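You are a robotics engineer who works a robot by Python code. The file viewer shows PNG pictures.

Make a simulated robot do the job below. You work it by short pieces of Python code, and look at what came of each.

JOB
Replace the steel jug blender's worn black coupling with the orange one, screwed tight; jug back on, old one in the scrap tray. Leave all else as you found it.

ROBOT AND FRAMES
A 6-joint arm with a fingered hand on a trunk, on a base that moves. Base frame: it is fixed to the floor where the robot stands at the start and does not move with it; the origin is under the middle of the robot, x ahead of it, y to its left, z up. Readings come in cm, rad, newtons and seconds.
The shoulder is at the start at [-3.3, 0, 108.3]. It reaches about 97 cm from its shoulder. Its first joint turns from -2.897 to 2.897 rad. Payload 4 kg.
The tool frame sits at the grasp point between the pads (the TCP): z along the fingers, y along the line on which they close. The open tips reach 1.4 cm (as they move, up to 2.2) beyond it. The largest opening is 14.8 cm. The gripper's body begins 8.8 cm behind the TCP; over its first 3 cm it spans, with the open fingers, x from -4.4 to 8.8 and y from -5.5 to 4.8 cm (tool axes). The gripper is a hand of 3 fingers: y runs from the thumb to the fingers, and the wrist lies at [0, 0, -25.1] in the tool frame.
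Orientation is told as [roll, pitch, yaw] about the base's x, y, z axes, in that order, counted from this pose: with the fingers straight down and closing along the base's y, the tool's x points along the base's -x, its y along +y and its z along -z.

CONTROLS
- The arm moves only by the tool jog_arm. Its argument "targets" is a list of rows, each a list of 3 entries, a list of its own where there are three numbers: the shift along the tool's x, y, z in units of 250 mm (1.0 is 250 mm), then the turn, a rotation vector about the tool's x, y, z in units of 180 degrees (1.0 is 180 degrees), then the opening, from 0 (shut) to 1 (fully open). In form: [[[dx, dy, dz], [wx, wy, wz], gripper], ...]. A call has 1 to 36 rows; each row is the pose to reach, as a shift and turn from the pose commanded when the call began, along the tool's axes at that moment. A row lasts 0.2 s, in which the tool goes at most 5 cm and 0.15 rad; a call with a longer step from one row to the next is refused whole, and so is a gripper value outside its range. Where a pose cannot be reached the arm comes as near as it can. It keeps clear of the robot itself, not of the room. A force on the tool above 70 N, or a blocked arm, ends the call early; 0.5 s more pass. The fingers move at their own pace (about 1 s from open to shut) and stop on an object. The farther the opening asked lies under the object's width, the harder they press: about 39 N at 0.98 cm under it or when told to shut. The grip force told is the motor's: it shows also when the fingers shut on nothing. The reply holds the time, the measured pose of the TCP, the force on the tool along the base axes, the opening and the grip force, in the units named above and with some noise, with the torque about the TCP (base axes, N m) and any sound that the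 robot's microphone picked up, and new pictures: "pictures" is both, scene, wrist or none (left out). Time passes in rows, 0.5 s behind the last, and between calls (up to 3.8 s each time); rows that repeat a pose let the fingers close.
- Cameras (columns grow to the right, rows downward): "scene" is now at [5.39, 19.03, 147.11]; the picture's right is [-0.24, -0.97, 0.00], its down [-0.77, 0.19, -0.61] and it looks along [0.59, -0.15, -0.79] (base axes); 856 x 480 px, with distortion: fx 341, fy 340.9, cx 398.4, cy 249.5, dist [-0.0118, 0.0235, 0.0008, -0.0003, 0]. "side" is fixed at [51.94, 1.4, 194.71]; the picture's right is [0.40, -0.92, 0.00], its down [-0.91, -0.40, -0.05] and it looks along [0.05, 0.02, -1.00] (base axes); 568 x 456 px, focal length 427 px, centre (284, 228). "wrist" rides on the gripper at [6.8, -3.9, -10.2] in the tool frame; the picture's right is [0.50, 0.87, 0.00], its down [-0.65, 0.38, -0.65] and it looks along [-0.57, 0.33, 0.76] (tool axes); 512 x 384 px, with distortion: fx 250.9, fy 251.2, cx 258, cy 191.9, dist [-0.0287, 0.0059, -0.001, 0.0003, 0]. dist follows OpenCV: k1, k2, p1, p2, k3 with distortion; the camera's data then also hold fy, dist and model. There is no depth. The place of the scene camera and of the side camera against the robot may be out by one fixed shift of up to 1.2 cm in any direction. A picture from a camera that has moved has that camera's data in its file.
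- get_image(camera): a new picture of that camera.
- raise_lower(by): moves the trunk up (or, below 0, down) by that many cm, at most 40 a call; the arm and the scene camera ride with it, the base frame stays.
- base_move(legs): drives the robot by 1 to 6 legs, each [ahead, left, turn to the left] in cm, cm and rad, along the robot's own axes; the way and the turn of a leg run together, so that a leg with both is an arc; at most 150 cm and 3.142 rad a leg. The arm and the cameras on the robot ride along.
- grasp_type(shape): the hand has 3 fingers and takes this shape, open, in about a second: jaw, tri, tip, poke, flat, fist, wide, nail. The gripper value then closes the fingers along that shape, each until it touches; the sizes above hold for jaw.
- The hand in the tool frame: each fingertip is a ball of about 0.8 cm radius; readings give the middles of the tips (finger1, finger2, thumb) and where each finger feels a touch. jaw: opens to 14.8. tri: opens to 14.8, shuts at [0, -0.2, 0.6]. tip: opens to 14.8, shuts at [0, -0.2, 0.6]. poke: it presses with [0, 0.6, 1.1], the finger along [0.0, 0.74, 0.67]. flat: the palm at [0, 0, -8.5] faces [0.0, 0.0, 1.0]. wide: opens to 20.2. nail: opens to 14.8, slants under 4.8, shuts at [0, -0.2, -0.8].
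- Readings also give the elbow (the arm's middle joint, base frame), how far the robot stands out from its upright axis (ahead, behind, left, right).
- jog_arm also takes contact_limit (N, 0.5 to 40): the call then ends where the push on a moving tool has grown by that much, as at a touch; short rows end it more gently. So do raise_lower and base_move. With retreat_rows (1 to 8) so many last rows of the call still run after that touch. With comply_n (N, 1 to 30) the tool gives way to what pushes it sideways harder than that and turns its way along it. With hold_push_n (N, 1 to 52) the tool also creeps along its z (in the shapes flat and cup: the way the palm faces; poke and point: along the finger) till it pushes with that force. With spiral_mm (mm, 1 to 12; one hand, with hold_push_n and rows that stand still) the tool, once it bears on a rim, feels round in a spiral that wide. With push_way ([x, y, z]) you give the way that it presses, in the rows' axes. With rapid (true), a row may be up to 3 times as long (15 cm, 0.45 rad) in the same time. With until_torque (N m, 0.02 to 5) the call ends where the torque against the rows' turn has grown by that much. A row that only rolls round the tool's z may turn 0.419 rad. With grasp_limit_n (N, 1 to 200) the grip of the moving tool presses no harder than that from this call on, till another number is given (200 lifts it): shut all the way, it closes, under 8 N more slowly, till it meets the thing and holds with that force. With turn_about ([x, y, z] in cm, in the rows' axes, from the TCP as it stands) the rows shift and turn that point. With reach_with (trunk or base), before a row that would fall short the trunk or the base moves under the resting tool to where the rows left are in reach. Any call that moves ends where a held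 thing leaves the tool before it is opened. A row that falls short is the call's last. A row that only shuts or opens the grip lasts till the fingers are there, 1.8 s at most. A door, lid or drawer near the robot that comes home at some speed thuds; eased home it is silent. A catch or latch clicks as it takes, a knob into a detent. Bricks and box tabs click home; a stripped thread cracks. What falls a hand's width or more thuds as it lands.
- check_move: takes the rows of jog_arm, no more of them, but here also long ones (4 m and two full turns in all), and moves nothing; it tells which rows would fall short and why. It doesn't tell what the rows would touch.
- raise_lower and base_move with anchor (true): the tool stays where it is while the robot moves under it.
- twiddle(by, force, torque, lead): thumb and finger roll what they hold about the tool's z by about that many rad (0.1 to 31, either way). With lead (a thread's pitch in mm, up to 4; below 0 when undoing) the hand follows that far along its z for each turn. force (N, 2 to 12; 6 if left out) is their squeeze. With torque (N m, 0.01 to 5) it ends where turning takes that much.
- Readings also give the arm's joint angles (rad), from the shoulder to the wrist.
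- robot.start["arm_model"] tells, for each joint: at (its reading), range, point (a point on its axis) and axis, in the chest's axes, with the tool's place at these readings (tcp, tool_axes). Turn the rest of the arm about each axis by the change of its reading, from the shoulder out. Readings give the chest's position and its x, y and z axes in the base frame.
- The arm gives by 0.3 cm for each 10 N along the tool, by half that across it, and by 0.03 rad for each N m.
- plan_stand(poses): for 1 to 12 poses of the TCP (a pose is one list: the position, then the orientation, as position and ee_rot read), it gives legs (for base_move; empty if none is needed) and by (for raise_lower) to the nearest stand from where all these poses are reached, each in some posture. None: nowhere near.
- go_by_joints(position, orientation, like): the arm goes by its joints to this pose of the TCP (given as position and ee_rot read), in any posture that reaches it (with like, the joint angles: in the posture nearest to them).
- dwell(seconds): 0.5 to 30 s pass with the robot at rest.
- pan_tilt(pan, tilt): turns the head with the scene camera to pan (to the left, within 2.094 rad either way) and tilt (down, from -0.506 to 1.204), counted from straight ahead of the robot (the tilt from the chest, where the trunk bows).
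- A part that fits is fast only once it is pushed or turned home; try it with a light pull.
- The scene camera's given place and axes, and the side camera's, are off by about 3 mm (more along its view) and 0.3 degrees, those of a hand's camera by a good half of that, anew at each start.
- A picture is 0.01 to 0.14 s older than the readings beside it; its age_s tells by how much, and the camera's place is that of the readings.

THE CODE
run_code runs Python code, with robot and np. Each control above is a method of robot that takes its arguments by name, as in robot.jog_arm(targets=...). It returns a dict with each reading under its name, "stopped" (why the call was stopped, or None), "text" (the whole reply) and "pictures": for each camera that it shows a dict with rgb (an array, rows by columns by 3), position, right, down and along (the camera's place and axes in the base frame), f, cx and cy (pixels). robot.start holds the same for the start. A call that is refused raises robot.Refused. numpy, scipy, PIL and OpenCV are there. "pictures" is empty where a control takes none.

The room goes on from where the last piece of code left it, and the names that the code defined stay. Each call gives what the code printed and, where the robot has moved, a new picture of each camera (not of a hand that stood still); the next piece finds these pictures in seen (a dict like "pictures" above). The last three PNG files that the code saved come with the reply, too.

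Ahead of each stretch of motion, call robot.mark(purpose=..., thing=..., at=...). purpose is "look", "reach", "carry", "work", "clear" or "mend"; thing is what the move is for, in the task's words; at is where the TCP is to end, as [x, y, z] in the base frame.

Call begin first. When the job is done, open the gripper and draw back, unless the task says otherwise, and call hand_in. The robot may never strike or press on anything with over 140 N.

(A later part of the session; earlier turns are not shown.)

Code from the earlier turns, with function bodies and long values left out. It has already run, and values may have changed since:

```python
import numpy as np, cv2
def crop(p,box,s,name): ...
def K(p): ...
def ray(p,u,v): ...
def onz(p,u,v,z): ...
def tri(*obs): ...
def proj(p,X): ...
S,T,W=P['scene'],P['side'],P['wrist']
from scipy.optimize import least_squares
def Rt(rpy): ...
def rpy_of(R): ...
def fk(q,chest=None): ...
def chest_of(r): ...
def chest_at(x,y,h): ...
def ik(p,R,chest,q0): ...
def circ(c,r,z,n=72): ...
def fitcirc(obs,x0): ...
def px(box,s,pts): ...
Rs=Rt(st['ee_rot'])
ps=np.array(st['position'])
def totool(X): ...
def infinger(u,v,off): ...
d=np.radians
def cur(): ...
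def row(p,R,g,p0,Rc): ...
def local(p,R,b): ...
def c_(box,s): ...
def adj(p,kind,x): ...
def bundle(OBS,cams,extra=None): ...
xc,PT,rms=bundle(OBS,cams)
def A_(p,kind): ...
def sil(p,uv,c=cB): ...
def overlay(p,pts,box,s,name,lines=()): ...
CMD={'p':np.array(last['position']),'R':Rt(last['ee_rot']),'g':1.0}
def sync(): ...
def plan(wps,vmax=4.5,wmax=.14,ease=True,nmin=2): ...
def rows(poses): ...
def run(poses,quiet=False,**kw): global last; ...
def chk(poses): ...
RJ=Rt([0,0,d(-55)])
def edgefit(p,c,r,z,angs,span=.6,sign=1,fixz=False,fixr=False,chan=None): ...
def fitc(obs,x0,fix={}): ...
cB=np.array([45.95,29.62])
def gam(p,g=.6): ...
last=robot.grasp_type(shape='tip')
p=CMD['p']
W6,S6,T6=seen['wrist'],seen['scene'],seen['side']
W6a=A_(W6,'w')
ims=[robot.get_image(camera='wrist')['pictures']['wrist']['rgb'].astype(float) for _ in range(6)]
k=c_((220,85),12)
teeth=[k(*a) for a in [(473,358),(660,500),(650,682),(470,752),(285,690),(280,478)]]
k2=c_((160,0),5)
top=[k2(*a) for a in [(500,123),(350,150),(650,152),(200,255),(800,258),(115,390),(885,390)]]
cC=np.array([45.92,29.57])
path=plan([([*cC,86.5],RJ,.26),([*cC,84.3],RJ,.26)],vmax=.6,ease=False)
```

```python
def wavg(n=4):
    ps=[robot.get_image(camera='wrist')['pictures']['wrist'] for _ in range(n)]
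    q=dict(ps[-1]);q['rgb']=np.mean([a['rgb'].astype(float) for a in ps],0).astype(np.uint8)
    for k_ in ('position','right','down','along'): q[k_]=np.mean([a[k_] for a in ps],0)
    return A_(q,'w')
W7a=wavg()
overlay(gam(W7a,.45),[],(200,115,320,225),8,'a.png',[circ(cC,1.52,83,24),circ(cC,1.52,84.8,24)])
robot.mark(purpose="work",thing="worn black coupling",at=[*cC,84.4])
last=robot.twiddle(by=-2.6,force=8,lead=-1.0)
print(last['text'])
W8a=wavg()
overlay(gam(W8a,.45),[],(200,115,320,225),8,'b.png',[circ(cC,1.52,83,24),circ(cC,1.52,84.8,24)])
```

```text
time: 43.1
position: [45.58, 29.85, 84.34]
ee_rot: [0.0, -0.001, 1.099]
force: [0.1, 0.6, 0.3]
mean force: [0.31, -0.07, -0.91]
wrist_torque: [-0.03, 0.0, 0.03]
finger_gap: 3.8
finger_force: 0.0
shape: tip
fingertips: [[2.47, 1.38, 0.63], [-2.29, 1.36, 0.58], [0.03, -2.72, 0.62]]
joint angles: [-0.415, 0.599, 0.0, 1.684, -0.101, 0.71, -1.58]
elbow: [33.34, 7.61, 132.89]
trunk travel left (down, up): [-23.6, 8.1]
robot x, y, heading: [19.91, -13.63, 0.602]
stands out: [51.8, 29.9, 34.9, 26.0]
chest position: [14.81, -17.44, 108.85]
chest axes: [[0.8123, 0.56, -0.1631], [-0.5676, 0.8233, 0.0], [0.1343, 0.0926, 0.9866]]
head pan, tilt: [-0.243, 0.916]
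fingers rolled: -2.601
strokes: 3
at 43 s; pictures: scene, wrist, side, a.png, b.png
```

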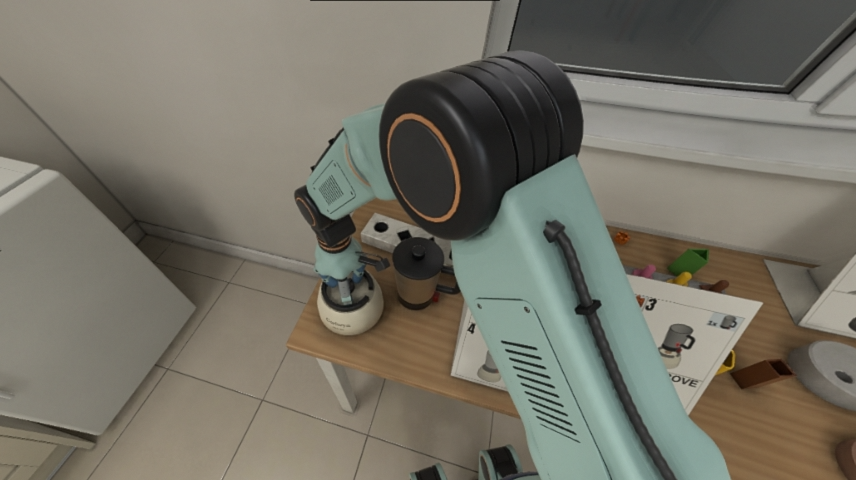

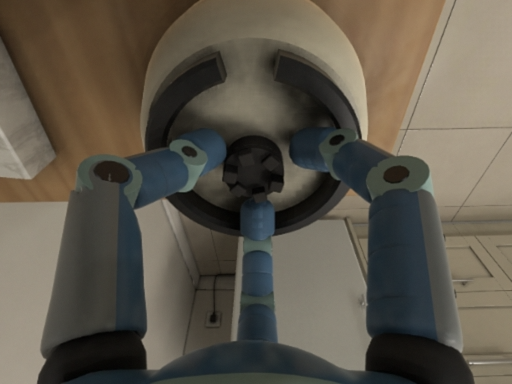

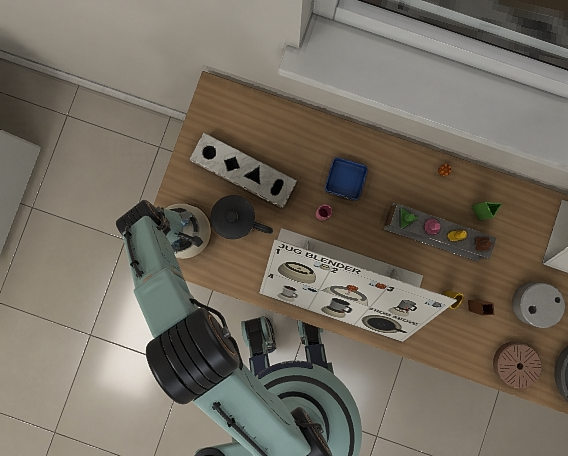

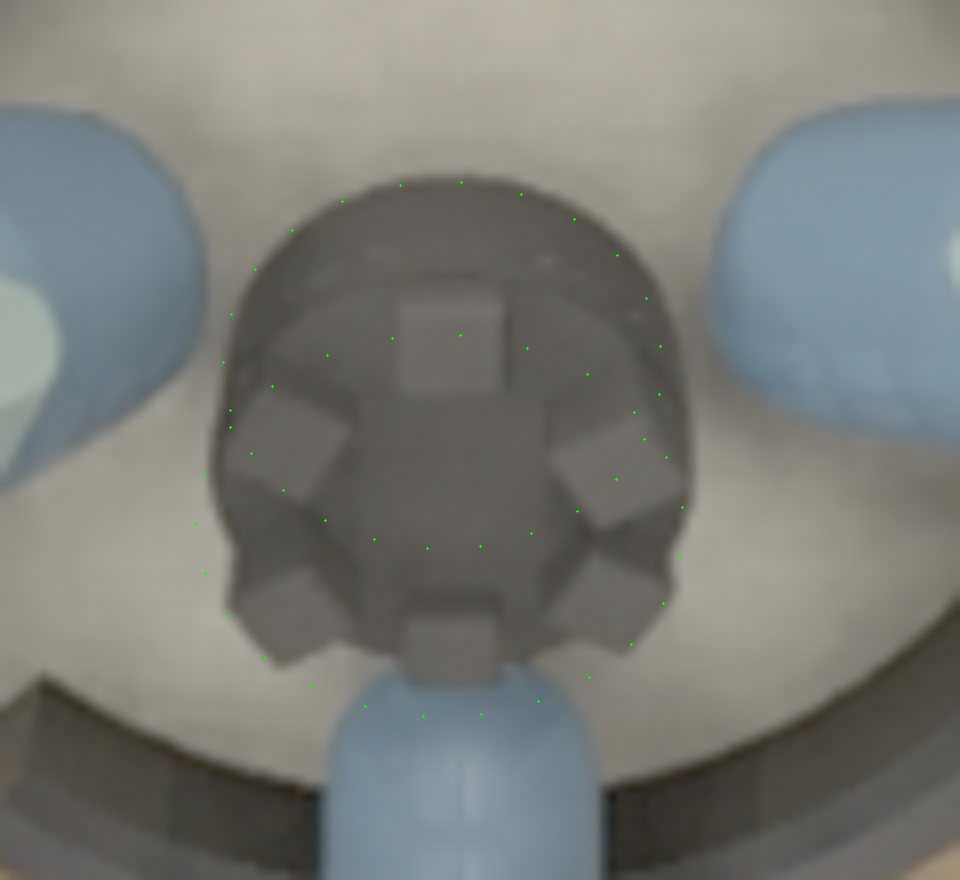

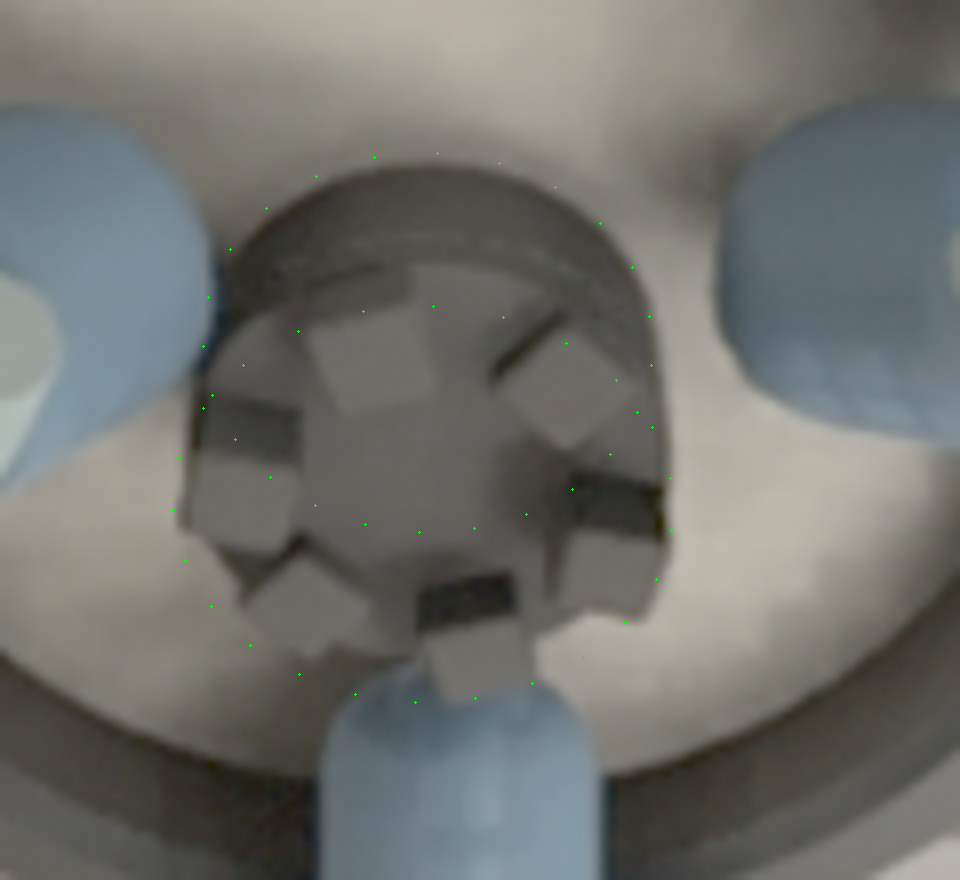

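```python
k=c_((200,115),8)
t7=[k(*a) for a in [(452,345),(620,468),(607,603),(452,650),(293,612),(285,443)]]
t8=[k(*a) for a in [(372,360),(566,385),(607,575),(482,663),(307,607),(243,503)]]
def teethfit(p,tt,rt=1.17):
    # hexagon of tooth centres: xy, z and phase, tooth radius given
    X=np.array([onz(p,*a,84.8) for a in tt]);c=X.mean(0);az=np.arctan2(X[:,1]-c[1],X[:,0]-c[0])
    ph=np.angle(np.mean(np.exp(6j*az)))/6; az=np.round((az-ph)/(np.pi/3))*np.pi/3+ph
    def f(x):
        Y=np.stack([x[0]+rt*np.cos(az+x[3]),x[1]+rt*np.sin(az+x[3]),np.full(len(az),x[2])],1)
        return (proj(p,Y)-np.array(tt)).ravel()
    s=least_squares(f,[c[0],c[1],84.8,0]);return s.x[:3],np.degrees(ph+s.x[3])%60,np.std(s.fun)
for p_,tt in ((W6a,teeth),(W7a,t7),(W8a,t8)): print(teethfit(p_,tt))
def axisz(p,tt,c):
    for z in np.arange(84.5,85.4,.1):
        X=np.array([onz(p,*a,z) for a in tt]).mean(0); print(round(z,1),X[:2]-c,end='; ')
    print()
overlay(gam(W7a,.6),[],(130,0,390,250),4,'a.png',[circ(cC,5.735,82.55),circ(cC,4.6,82.55),circ(cC,4.6,83.6)])
overlay(gam(W8a,.6),[],(130,0,390,250),4,'b.png',[circ(cC,5.735,82.55),circ(cC,4.6,82.55),circ(cC,4.6,83.6)])
```

```text
(array([45.908, 29.577, 84.84 ]), np.float64(34.127035260339696), np.float64(0.8071549630777098))
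(array([45.765, 29.724, 84.904]), np.float64(33.83819039749755), np.float64(1.3102933112096928))
(array([45.882, 29.573, 84.796]), np.float64(49.150289695611455), np.float64(1.452995204447527))
at 43 s; pictures: a.png, b.png
```

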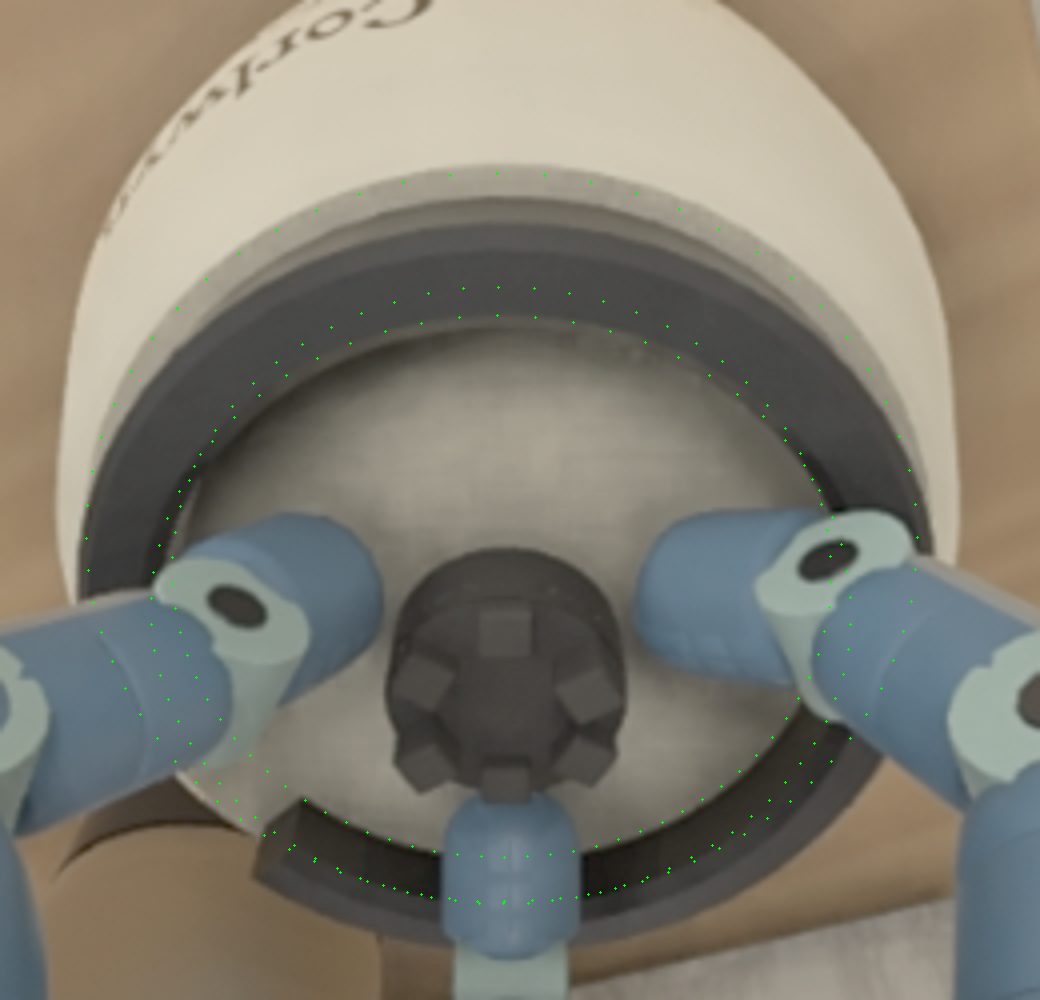

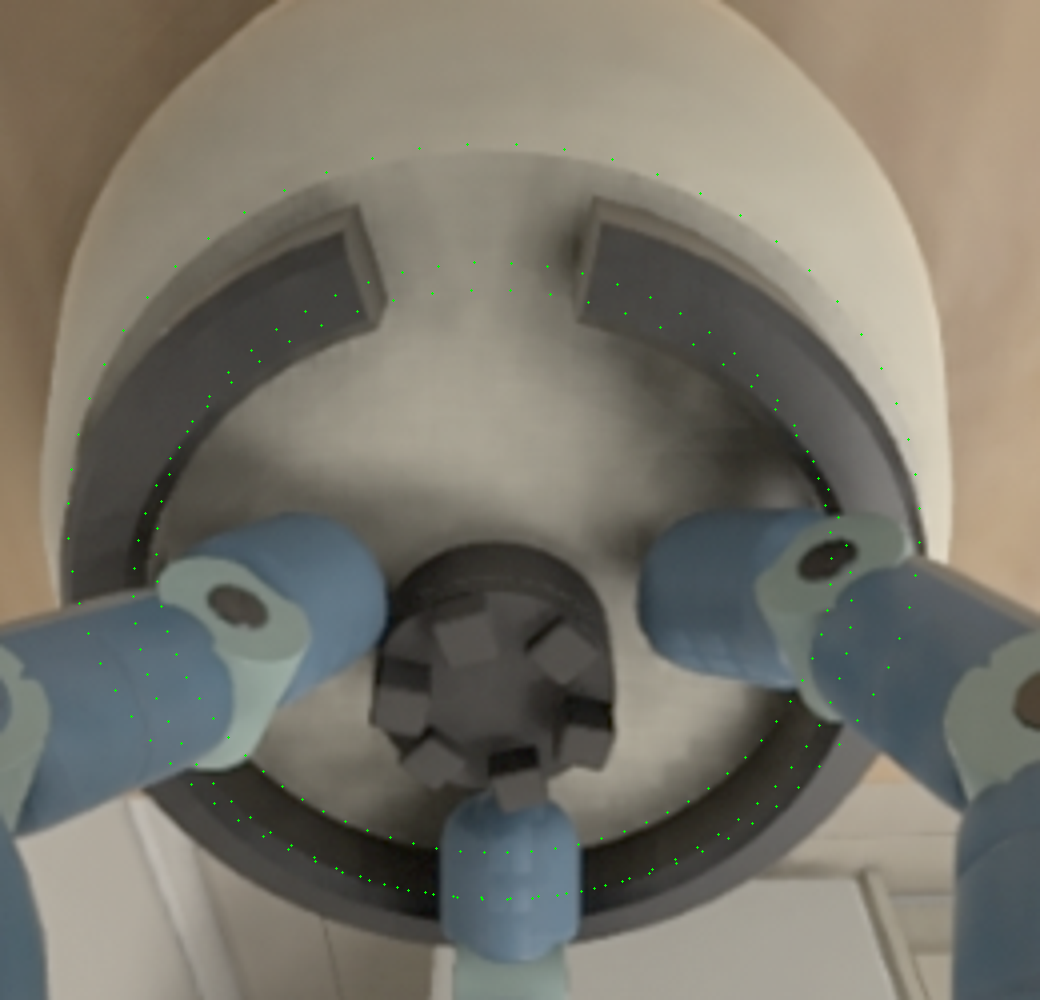

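```python
last=robot.twiddle(by=-31,force=8,lead=-1.0)
print(last['text'])
W9a=wavg()
overlay(gam(W9a,.45),[],(200,115,320,225),8,'b.png',[circ(cC,1.52,83,24),circ(cC,1.52,84.8,24)])
```

```text
time: 115.8
position: [46.09, 29.55, 84.49]
ee_rot: [0.006, 0.024, 2.151]
force: [-0.3, -0.1, -0.3]
mean force: [0.18, 0.14, -0.15]
wrist_torque: [0.02, 0.0, 0.01]
finger_gap: 3.58
finger_force: 0.2
shape: tip
fingertips: [[2.38, 1.27, 0.64], [-2.29, 1.36, 0.58], [0.08, -2.64, 0.53]]
joint angles: [-0.419, 0.604, 0.0, 1.67, -0.129, 0.737, -2.608]
elbow: [33.47, 7.55, 132.98]
trunk travel left (down, up): [-23.6, 8.1]
robot x, y, heading: [19.91, -13.63, 0.602]
stands out: [52.8, 29.9, 34.9, 26.0]
chest position: [14.81, -17.44, 108.85]
chest axes: [[0.8123, 0.56, -0.1631], [-0.5676, 0.8233, 0.0], [0.1343, 0.0926, 0.9866]]
head pan, tilt: [-0.243, 0.916]
fingers rolled: -16.755
strokes: 6
at 116 s; pictures: scene, wrist, side, b.png
```

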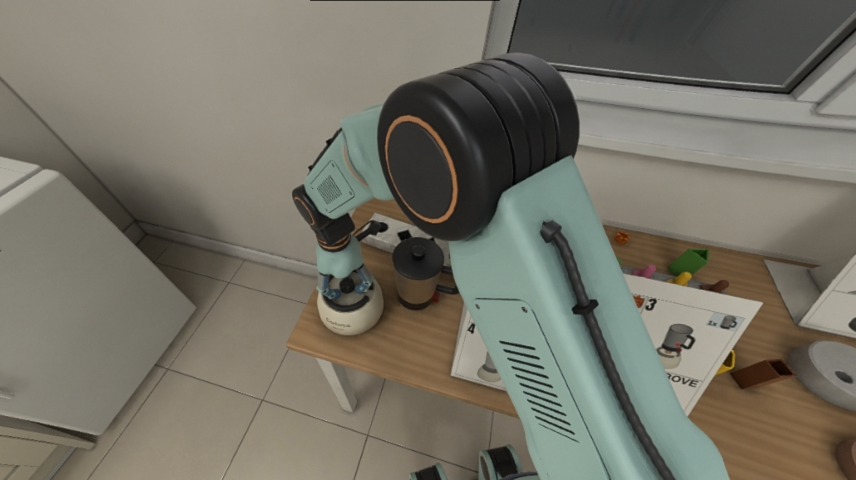

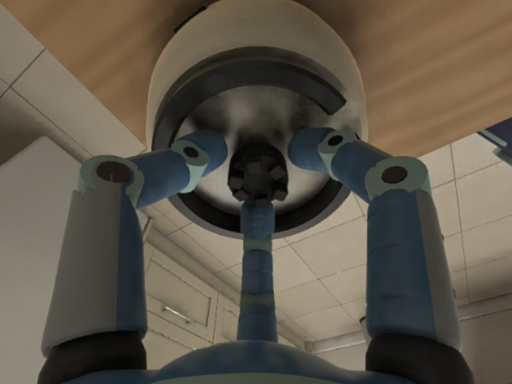

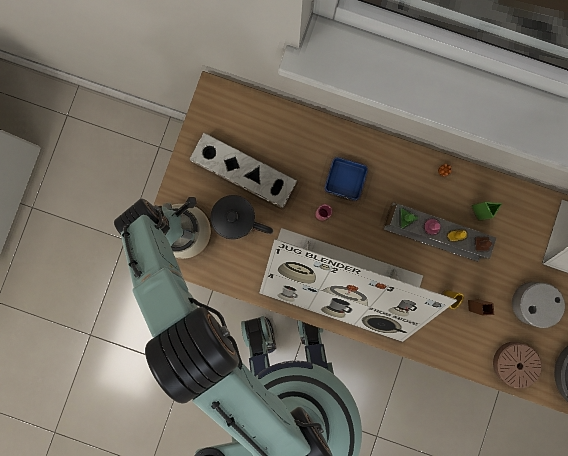

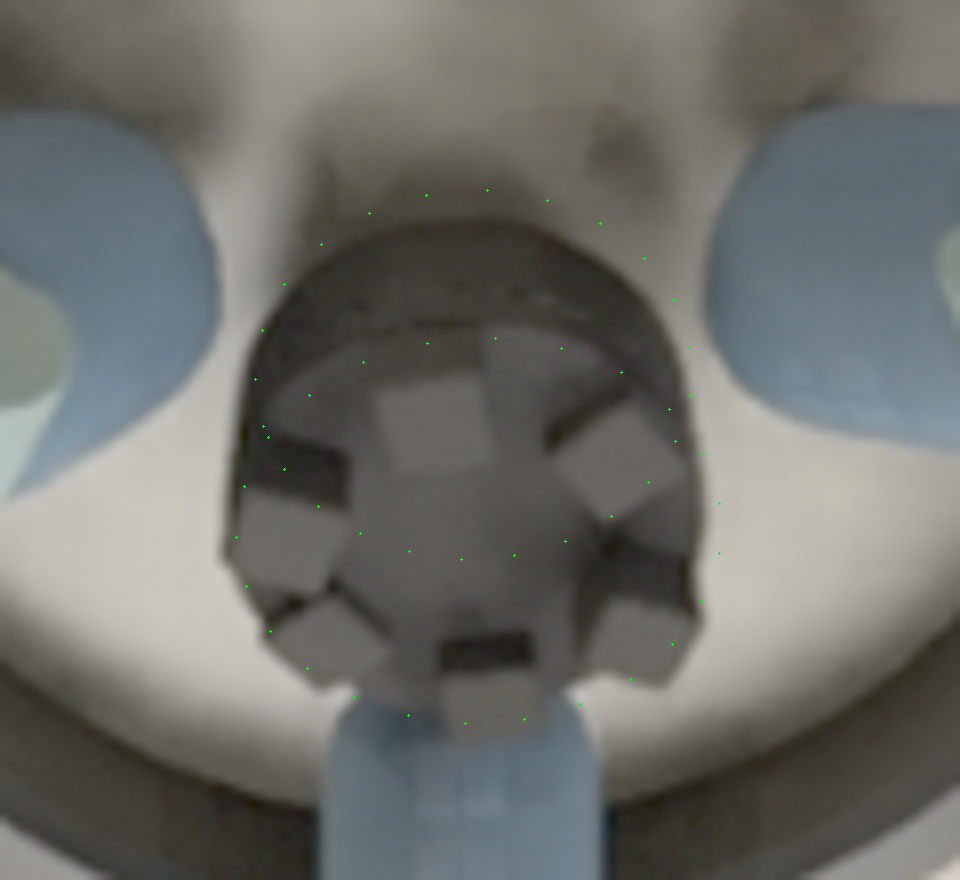

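```python
print(last.keys(), last['stopped'])
t9=[k(*a) for a in [(435,423),(620,462),(642,642),(490,705),(328,642),(288,543)]]
print(teethfit(W9a,t9)); axisz(W9a,t9,np.array([45.87,29.62]))
def camtool(p):
    A=np.array([p['right'],p['down'],p['along']]).T
    A0=Rs.T@np.array([W['right'],W['down'],W['along']]).T
    R=A@A0.T; return np.array(p['position'])-R@(Rs.T@(W['position']-ps)),rpy_of(R)
print(camtool(seen['wrist']))
overlay(gam(W9a,.6),[],(130,0,390,250),4,'a.png',[circ(cC,5.735,82.55),circ(cC,4.6,82.55),circ(cC,4.6,83.6)])
```

```text
dict_keys(['stopped', 'text', 'time', 'position', 'ee_rot', 'force', 'mean force', 'wrist_torque', 'finger_gap', 'finger_force', 'shape', 'fingertips', 'joint angles', 'elbow', 'trunk travel left (down, up)', 'robot x, y, heading', 'stands out', 'chest position', 'chest axes', 'head pan, tilt', 'fingers rolled', 'strokes', 'pictures']) None
(array([45.827, 29.701, 84.912]), np.float64(42.170305167443956), np.float64(1.4294523314829903))
84.5 [-0.338  0.221]; 84.6 [-0.266  0.187]; 84.7 [-0.194  0.152]; 84.8 [-0.122  0.118]; 84.9 [-0.05   0.084]; 85.0 [0.021 0.049]; 85.1 [0.093 0.015]; 85.2 [ 0.165 -0.019]; 85.3 [ 0.237 -0.053]; 85.4 [ 0.309 -0.088]; 
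(array([45.951, 29.661, 84.458]), array([0.005, 0.023, 2.152]))
at 116 s; pictures: a.png
```

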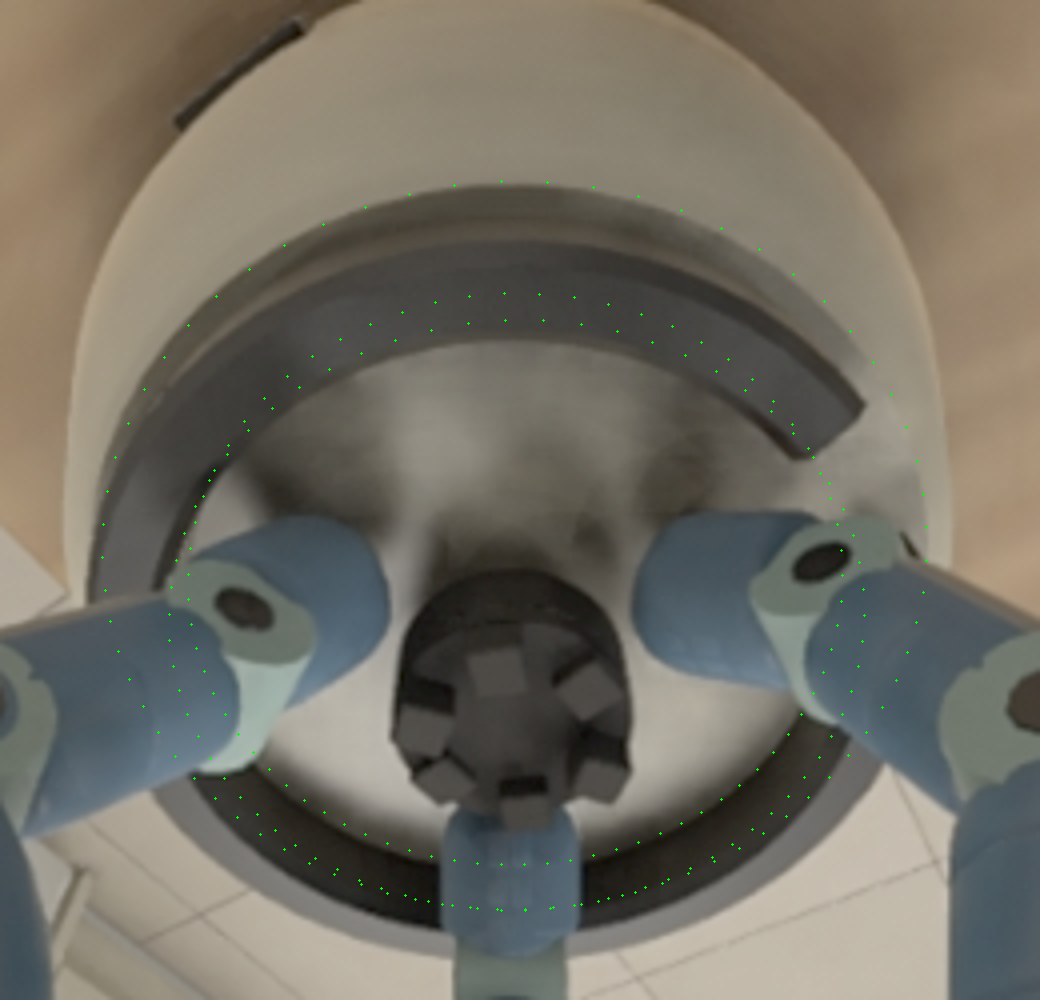

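```python
sync();CMD['g']=3.6/14.8
pc,_=camtool(W9a); CMD['p']=np.array([46.0,29.62,84.47])
Rn=Rt([0,0,2.151]); cC=np.array([45.87,29.62])
tp=np.r_[cC,84.5]-Rn@np.array([0,-.12,0])
run(plan([(tp,Rn,CMD['g'])]),quiet=True);print(last['position'],last['ee_rot'],last['finger_gap'])
last=robot.twiddle(by=-31,force=8,lead=-1.0)
print(last['text'])
W10a=wavg()
overlay(gam(W10a,.45),[],(200,115,320,235),8,'b.png',[circ(cC,1.52,83,24),circ(cC,1.52,84.8,24)])
```

```text
[45.9, 29.65, 84.43] [0.0, 0.0, 2.147] 3.56
time: 160.2
position: [45.84, 29.61, 85.03]
ee_rot: [0.0, 0.005, 2.152]
force: [-0.2, -0.6, 1.4]
wrist_torque: [-0.02, -0.02, -0.02]
finger_gap: 2.93
finger_force: 8.1
shape: tip
fingertips: [[1.79, 1.04, 0.48], [-1.68, 0.97, 0.42], [0.0, -2.1, 0.48]]
touch: [[1.3, 0.93, 0.48], [-1.38, 0.73, 0.46], [-0.13, -1.54, 0.58]]
joint angles: [-0.412, 0.586, 0.0, 1.686, -0.106, 0.724, -2.634]
elbow: [33.64, 7.03, 133.49]
trunk travel left (down, up): [-23.6, 8.1]
robot x, y, heading: [19.91, -13.63, 0.602]
stands out: [52.5, 29.9, 34.9, 26.0]
chest position: [14.81, -17.44, 108.85]
chest axes: [[0.8123, 0.56, -0.1632], [-0.5676, 0.8233, 0.0], [0.1343, 0.0926, 0.9866]]
head pan, tilt: [-0.243, 0.916]
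fingers rolled: -9.425
strokes: 4
stopped: it has come off its thread and is still held
at 160 s; pictures: scene, wrist, side, b.png
```

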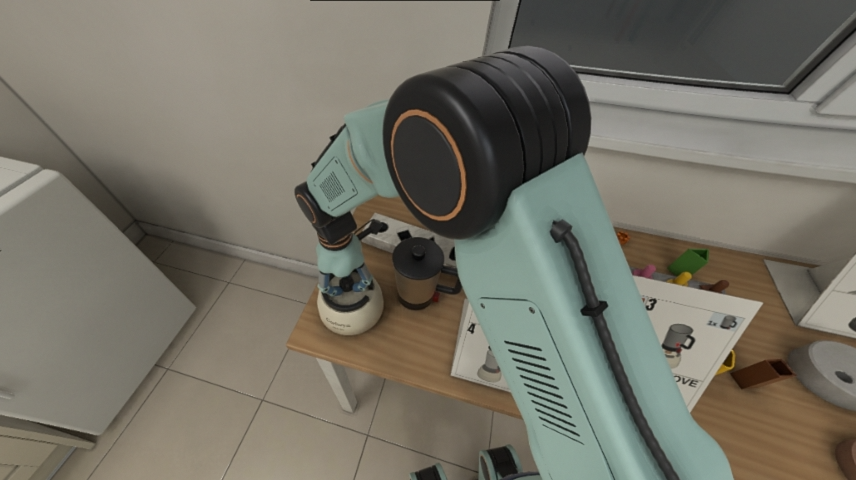

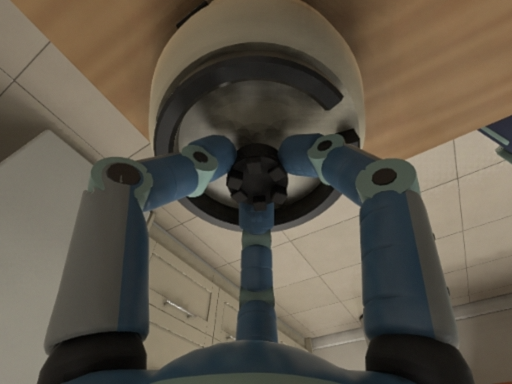

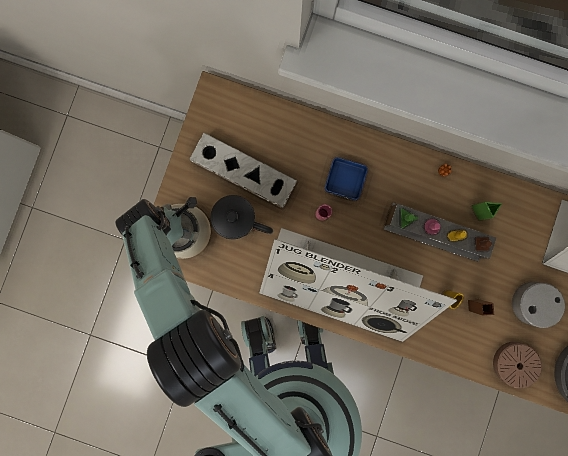

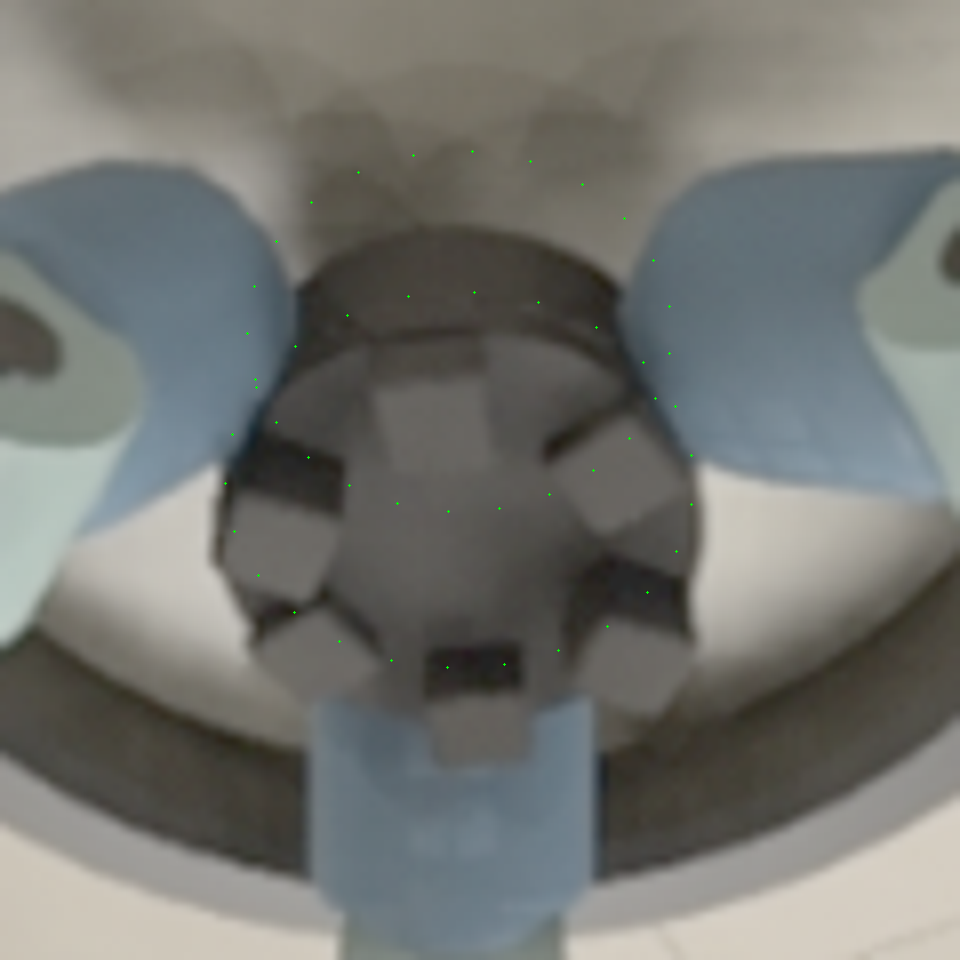

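```python
OFF=dict(p=np.array(last['position']),W=W10a)
sync();CMD['g']=0.
cT=(PT['trayBL']+PT['trayBR']+PT['trayFL']+PT['trayFR'])[:2]/4;print(cT)
robot.mark(purpose="carry",thing="worn black coupling",at=[*cT,76.0])
p=CMD['p'].copy()
path=plan([(p+[0,0,1.5],Rt([0,0,2.14]),0),(p+[0,0,5],Rt([0,0,1.6]),0)],vmax=1.5)
run(path,grasp_limit_n=8)
W11a=wavg()
overlay(gam(W11a,.6),[],(200,60,320,200),8,'b.png',[circ(cC,.3,83.3,12),circ(cC,.6,82.55,24)])
```

```text
[77.334 -6.091]
time: 162.0
position: [45.76, 29.68, 90.12]
ee_rot: [0.0, 0.003, 1.601]
force: [-0.2, 0.5, 0.2]
wrist_torque: [0.03, 0.02, -0.02]
finger_gap: 2.88
finger_force: 6.4
shape: tip
fingertips: [[1.86, 0.97, 0.66], [-1.68, 0.97, 0.42], [0.0, -2.1, 0.48]]
touch: [[1.3, 0.87, 0.49], [-1.26, 0.76, 0.35], [-0.08, -1.52, 0.47]]
joint angles: [-0.417, 0.501, 0.0, 1.672, -0.093, 0.824, -2.091]
elbow: [32.43, 5.53, 135.94]
joints allow a turn about the tool's z of: [5.061, -0.873]
trunk travel left (down, up): [-23.6, 8.1]
robot x, y, heading: [19.92, -13.63, 0.602]
stands out: [51.9, 29.9, 34.9, 26.0]
chest position: [14.82, -17.43, 108.85]
chest axes: [[0.8123, 0.56, -0.1632], [-0.5676, 0.8233, 0.0], [0.1344, 0.0927, 0.9866]]
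head pan, tilt: [-0.243, 0.916]
at 162 s; pictures: scene, wrist, side, b.png
```

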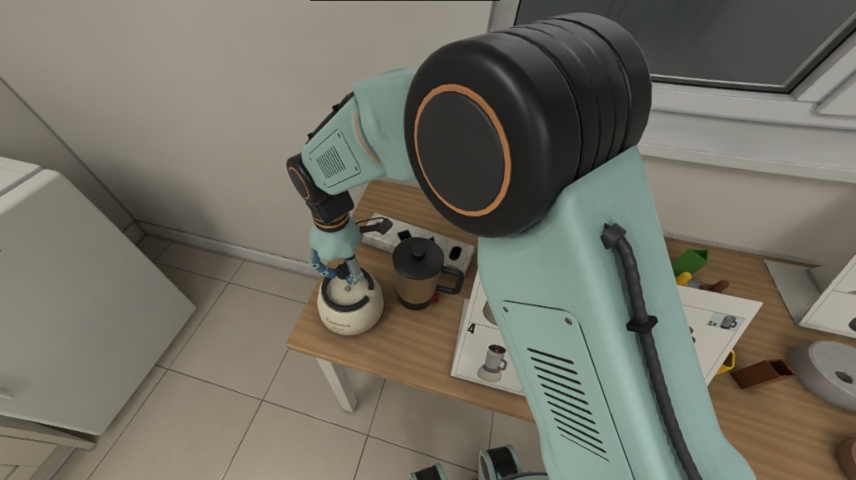

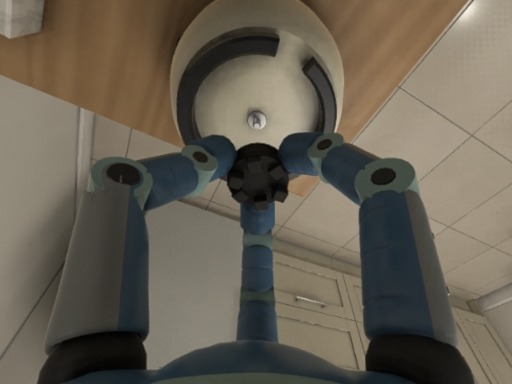

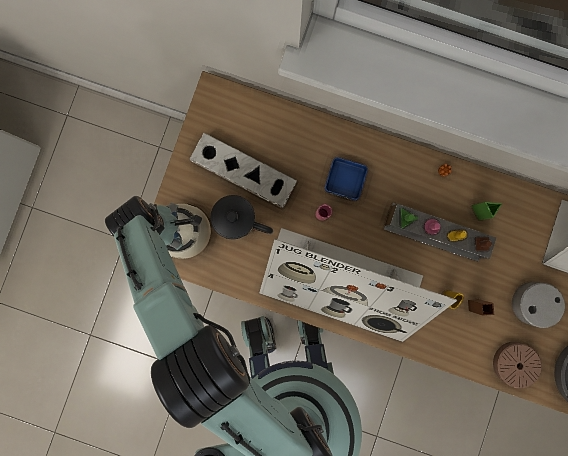

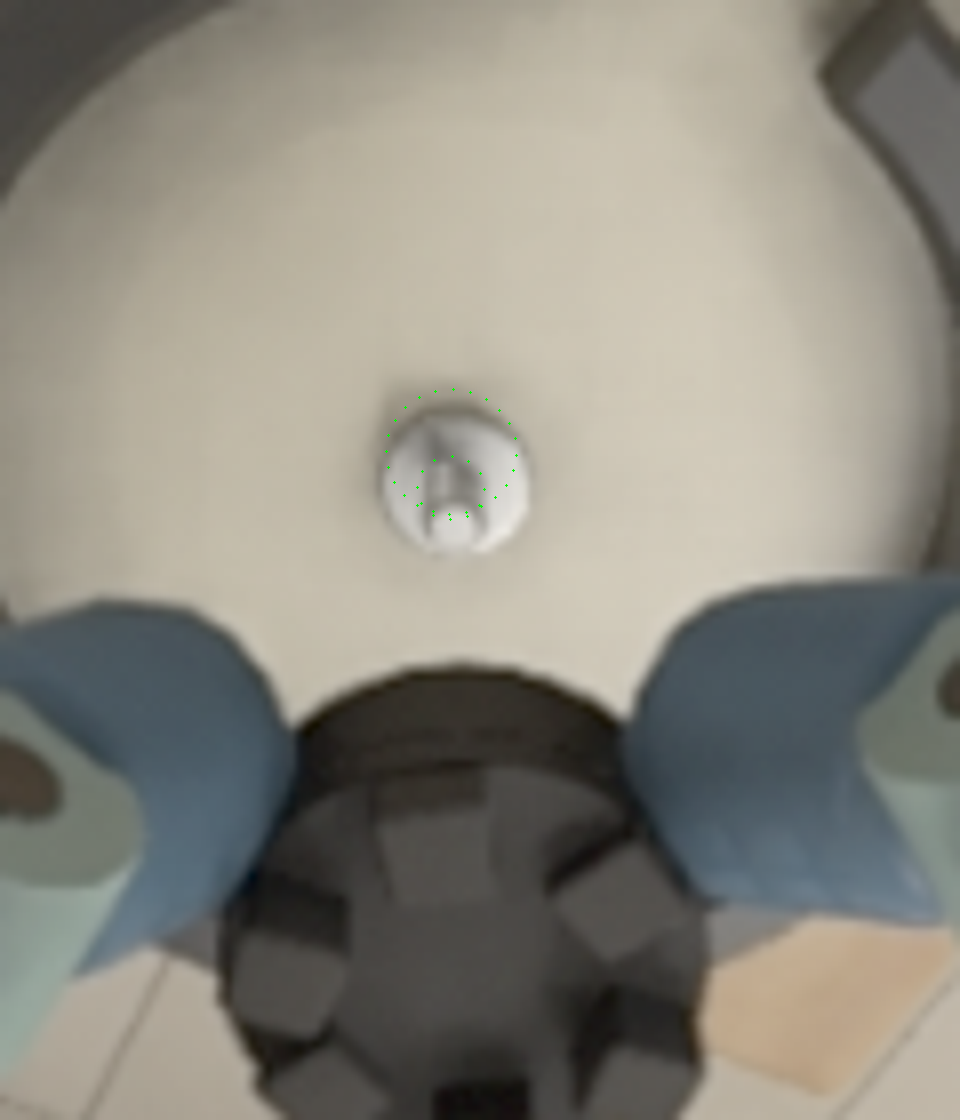

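```python
kk=c_((200,60),8)
SP_tip=kk(454,527); SP_sh=kk(456,484)
for z in (83.6,83.8,84.0): print(z,onz(W11a,*SP_tip,z))
print(onz(W11a,*SP_sh,83.0))
Y=lambda a:Rt([0,0,d(a)])
path=plan([([47.5,29.3,95],Y(74),0),([56,25,98],Y(38),0),([69,10,94],Y(-20),0),([76.5,-4.5,85],Y(-62),0),([*cT,79.5],Y(-72),0)],vmax=4)
print(len(path));chk(path)
ch=chest_of(last);q=np.array(last['joint angles'])
def cardclear(q,ch):
    pts=fk(q,ch)[2]; tcp=fk(q,ch)[0]
    a,b=PT['cTL'],PT['cTR'];E=np.linspace(a,b,30); E=np.r_[E,np.linspace(a,PT['cBL'],15)]
    segs=dict(upper=(pts[1],pts[3]),fore=(pts[3],pts[5]),hand=(pts[5],tcp))
    return {k:round(float(np.min(np.linalg.norm(np.linspace(*v,25)[:,None]-E[None],axis=2))),1) for k,v in segs.items()}
for p_,R_,g_ in path[::3]+path[-1:]:
    q,e=ik(p_,R_,ch,q);print(p_,cardclear(q,ch))
```

```text
83.6 [45.723 29.798 83.6  ]
83.8 [45.774 29.715 83.8  ]
84.0 [45.824 29.632 84.   ]
[45.777 29.679 83.   ]
23
every row is in reach
fingertips at the last pose, as now bent (base frame): [[77.8, -3.9, 78.9], [79.0, -7.4, 79.0], [75.5, -6.7, 79.0]]
[46.069 29.591 91.36 ] {'upper': 36.7, 'fore': 30.0, 'hand': 25.6}
[48.898 28.831 96.056] {'upper': 36.9, 'fore': 31.6, 'hand': 24.6}
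[54.828 25.765 97.93 ] {'upper': 36.3, 'fore': 30.3, 'hand': 21.2}
[60.26  21.279 97.481] {'upper': 35.4, 'fore': 27.8, 'hand': 17.9}
[65.523 14.968 95.704] {'upper': 34.2, 'fore': 25.1, 'hand': 15.8}
[70.301  7.869 93.205] {'upper': 32.6, 'fore': 23.7, 'hand': 17.0}
[74.756 -0.908 88.716] {'upper': 29.9, 'fore': 22.0, 'hand': 20.5}
[77.181 -5.802 81.   ] {'upper': 25.5, 'fore': 17.8, 'hand': 22.5}
[77.334 -6.091 79.5  ] {'upper': 24.7, 'fore': 17.0, 'hand': 22.6}
at 162 s; pictures: scene, wrist, side
```

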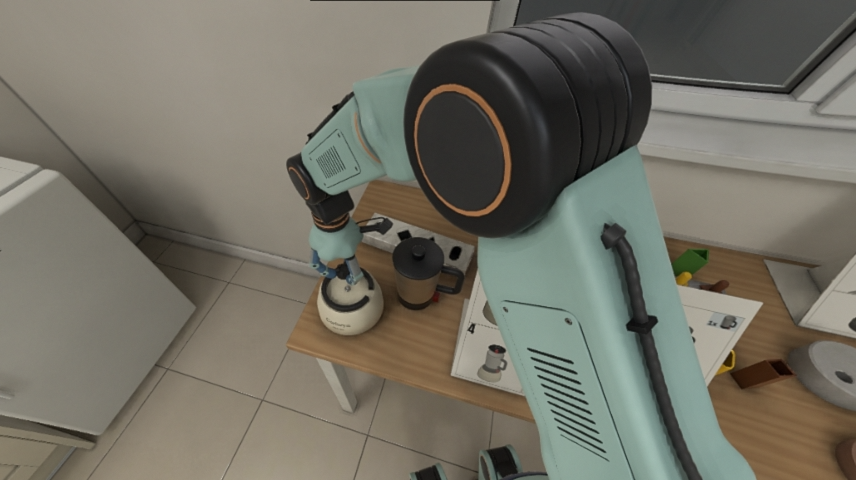

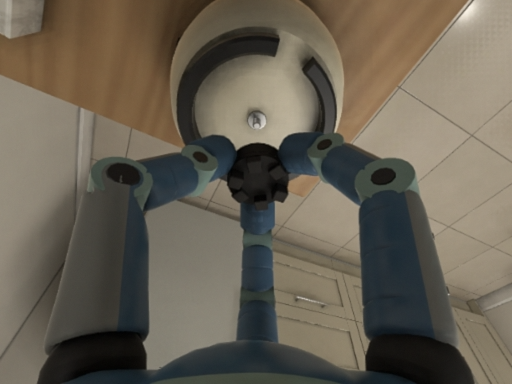

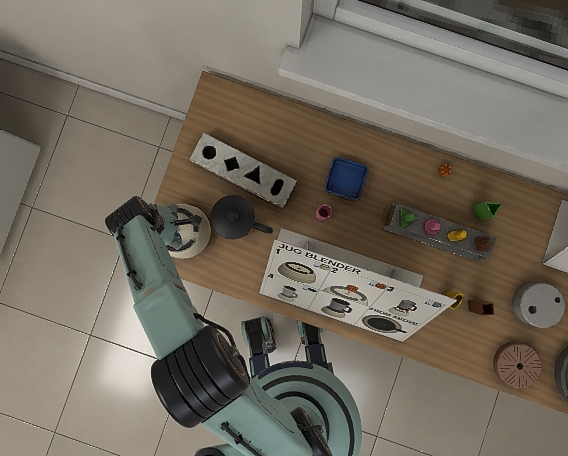

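```python
run(path)
W12a=wavg()
overlay(gam(W12a,.7),[[*cT,74.5]],(0,0,512,384),2,'b.png',[circ(cT,1.5,74.5,24)])
```

```text
time: 167.1
position: [77.41, -6.05, 79.31]
ee_rot: [0.005, -0.005, -1.252]
force: [0.1, 0.2, -0.1]
wrist_torque: [0.02, -0.01, -0.03]
finger_gap: 2.91
finger_force: 7.1
shape: tip
fingertips: [[1.82, 1.02, 0.53], [-1.89, 1.08, 0.49], [0.0, -2.1, 0.48]]
touch: [[1.25, 0.8, 0.51], [-1.49, 0.69, 0.38], [-0.13, -1.56, 0.5]]
joint angles: [0.445, 0.838, 0.0, 1.358, 0.091, 0.794, -0.216]
elbow: [49.9, -8.83, 125.86]
joints allow a turn about the tool's z of: [3.142, -2.793]
trunk travel left (down, up): [-23.6, 8.1]
robot x, y, heading: [19.91, -13.63, 0.602]
stands out: [57.4, 29.9, 34.9, 32.6]
chest position: [14.82, -17.44, 108.85]
chest axes: [[0.8123, 0.56, -0.1632], [-0.5676, 0.8233, 0.0], [0.1343, 0.0926, 0.9866]]
head pan, tilt: [-0.243, 0.916]
at 167 s; pictures: scene, wrist, side, b.png
```

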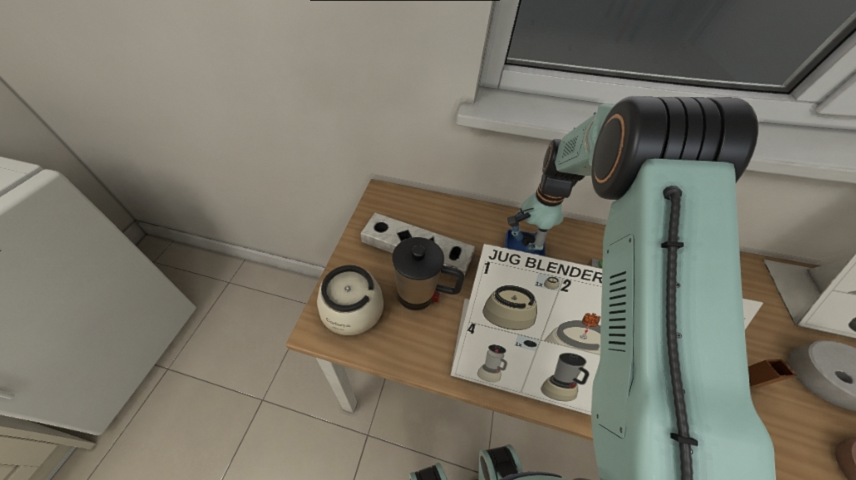

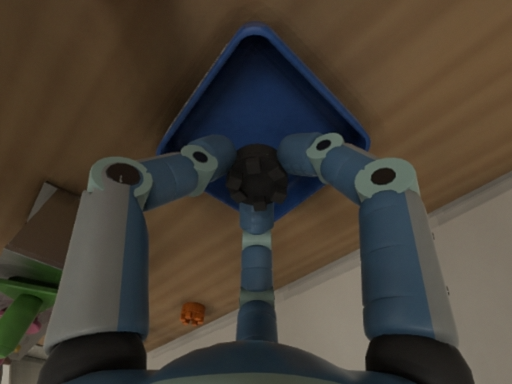

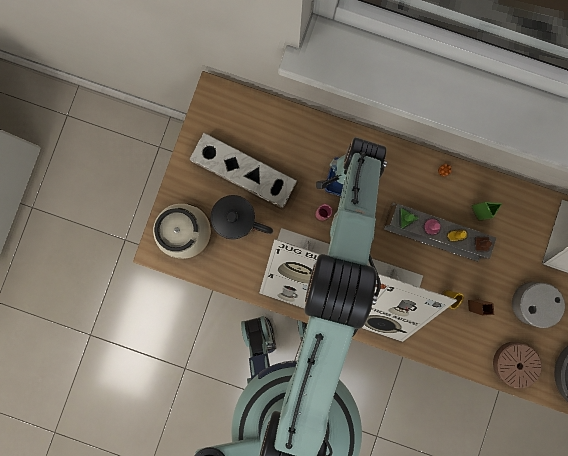

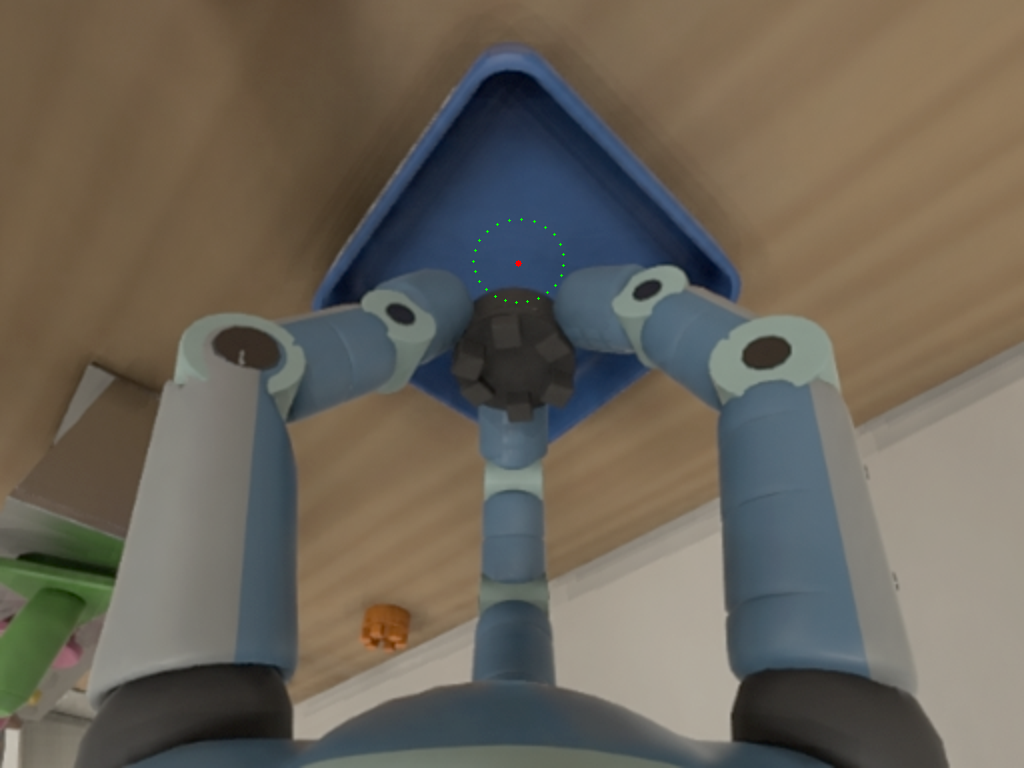

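```python
T12,S12=seen['side'],seen['scene'];T12a=A_(T12,'t');S12a=A_(S12,'s')
tcp_,R_,pts_=fk(np.array(last['joint angles']),chest_of(last));wr=pts_[5];print(tcp_,wr)
overlay(gam(T12a),[wr],(300,110,420,230),8,'a.png',[circ(wr,5,wr[2]),circ(wr,7,wr[2])])
overlay(gam(S12a),[wr],(490,100,630,260),6,'b.png',[circ(wr,5,wr[2])])
overlay(gam(W12a),[],(170,290,220,340),16,'c.png',[circ(PT['orange'],1.52,74.1,24),circ(PT['orange'],1.52,75.9,24)])
RT=Y(-72)
path=[([*cT,z],RT,0) for z in (79,78.5,78,77.5,77,76.6,76.3,76.05,75.85,75.7)]
run(path,contact_limit=2.5)
```

```text
[77.348 -6.241 79.373] [ 77.19   -6.138 104.44 ]
time: 169.7
position: [77.49, -6.02, 75.73]
ee_rot: [0.005, -0.005, -1.252]
force: [0.0, 0.6, -0.1]
wrist_torque: [0.02, -0.01, 0.0]
finger_gap: 2.85
finger_force: 8.5
shape: tip
fingertips: [[1.82, 1.02, 0.53], [-1.81, 0.97, 0.51], [0.0, -2.1, 0.48]]
touch: [[1.31, 0.96, 0.47], [-1.44, 0.8, 0.51], [-0.06, -1.47, 0.5]]
joint angles: [0.44, 0.906, 0.0, 1.335, 0.094, 0.75, -0.216]
elbow: [50.87, -8.63, 123.45]
joints allow a turn about the tool's z of: [3.142, -2.793]
trunk travel left (down, up): [-23.6, 8.1]
robot x, y, heading: [19.91, -13.63, 0.602]
stands out: [57.6, 29.9, 34.9, 32.5]
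chest position: [14.81, -17.44, 108.85]
chest axes: [[0.8123, 0.56, -0.1631], [-0.5676, 0.8233, 0.0], [0.1343, 0.0926, 0.9866]]
head pan, tilt: [-0.243, 0.916]
stopped in row 10: the force on the tool changed by as much as was asked; the commanded pose now lies on the row's line, as far along as the tool got
at 170 s; pictures: scene, wrist, side, a.png, b.png, c.png
```

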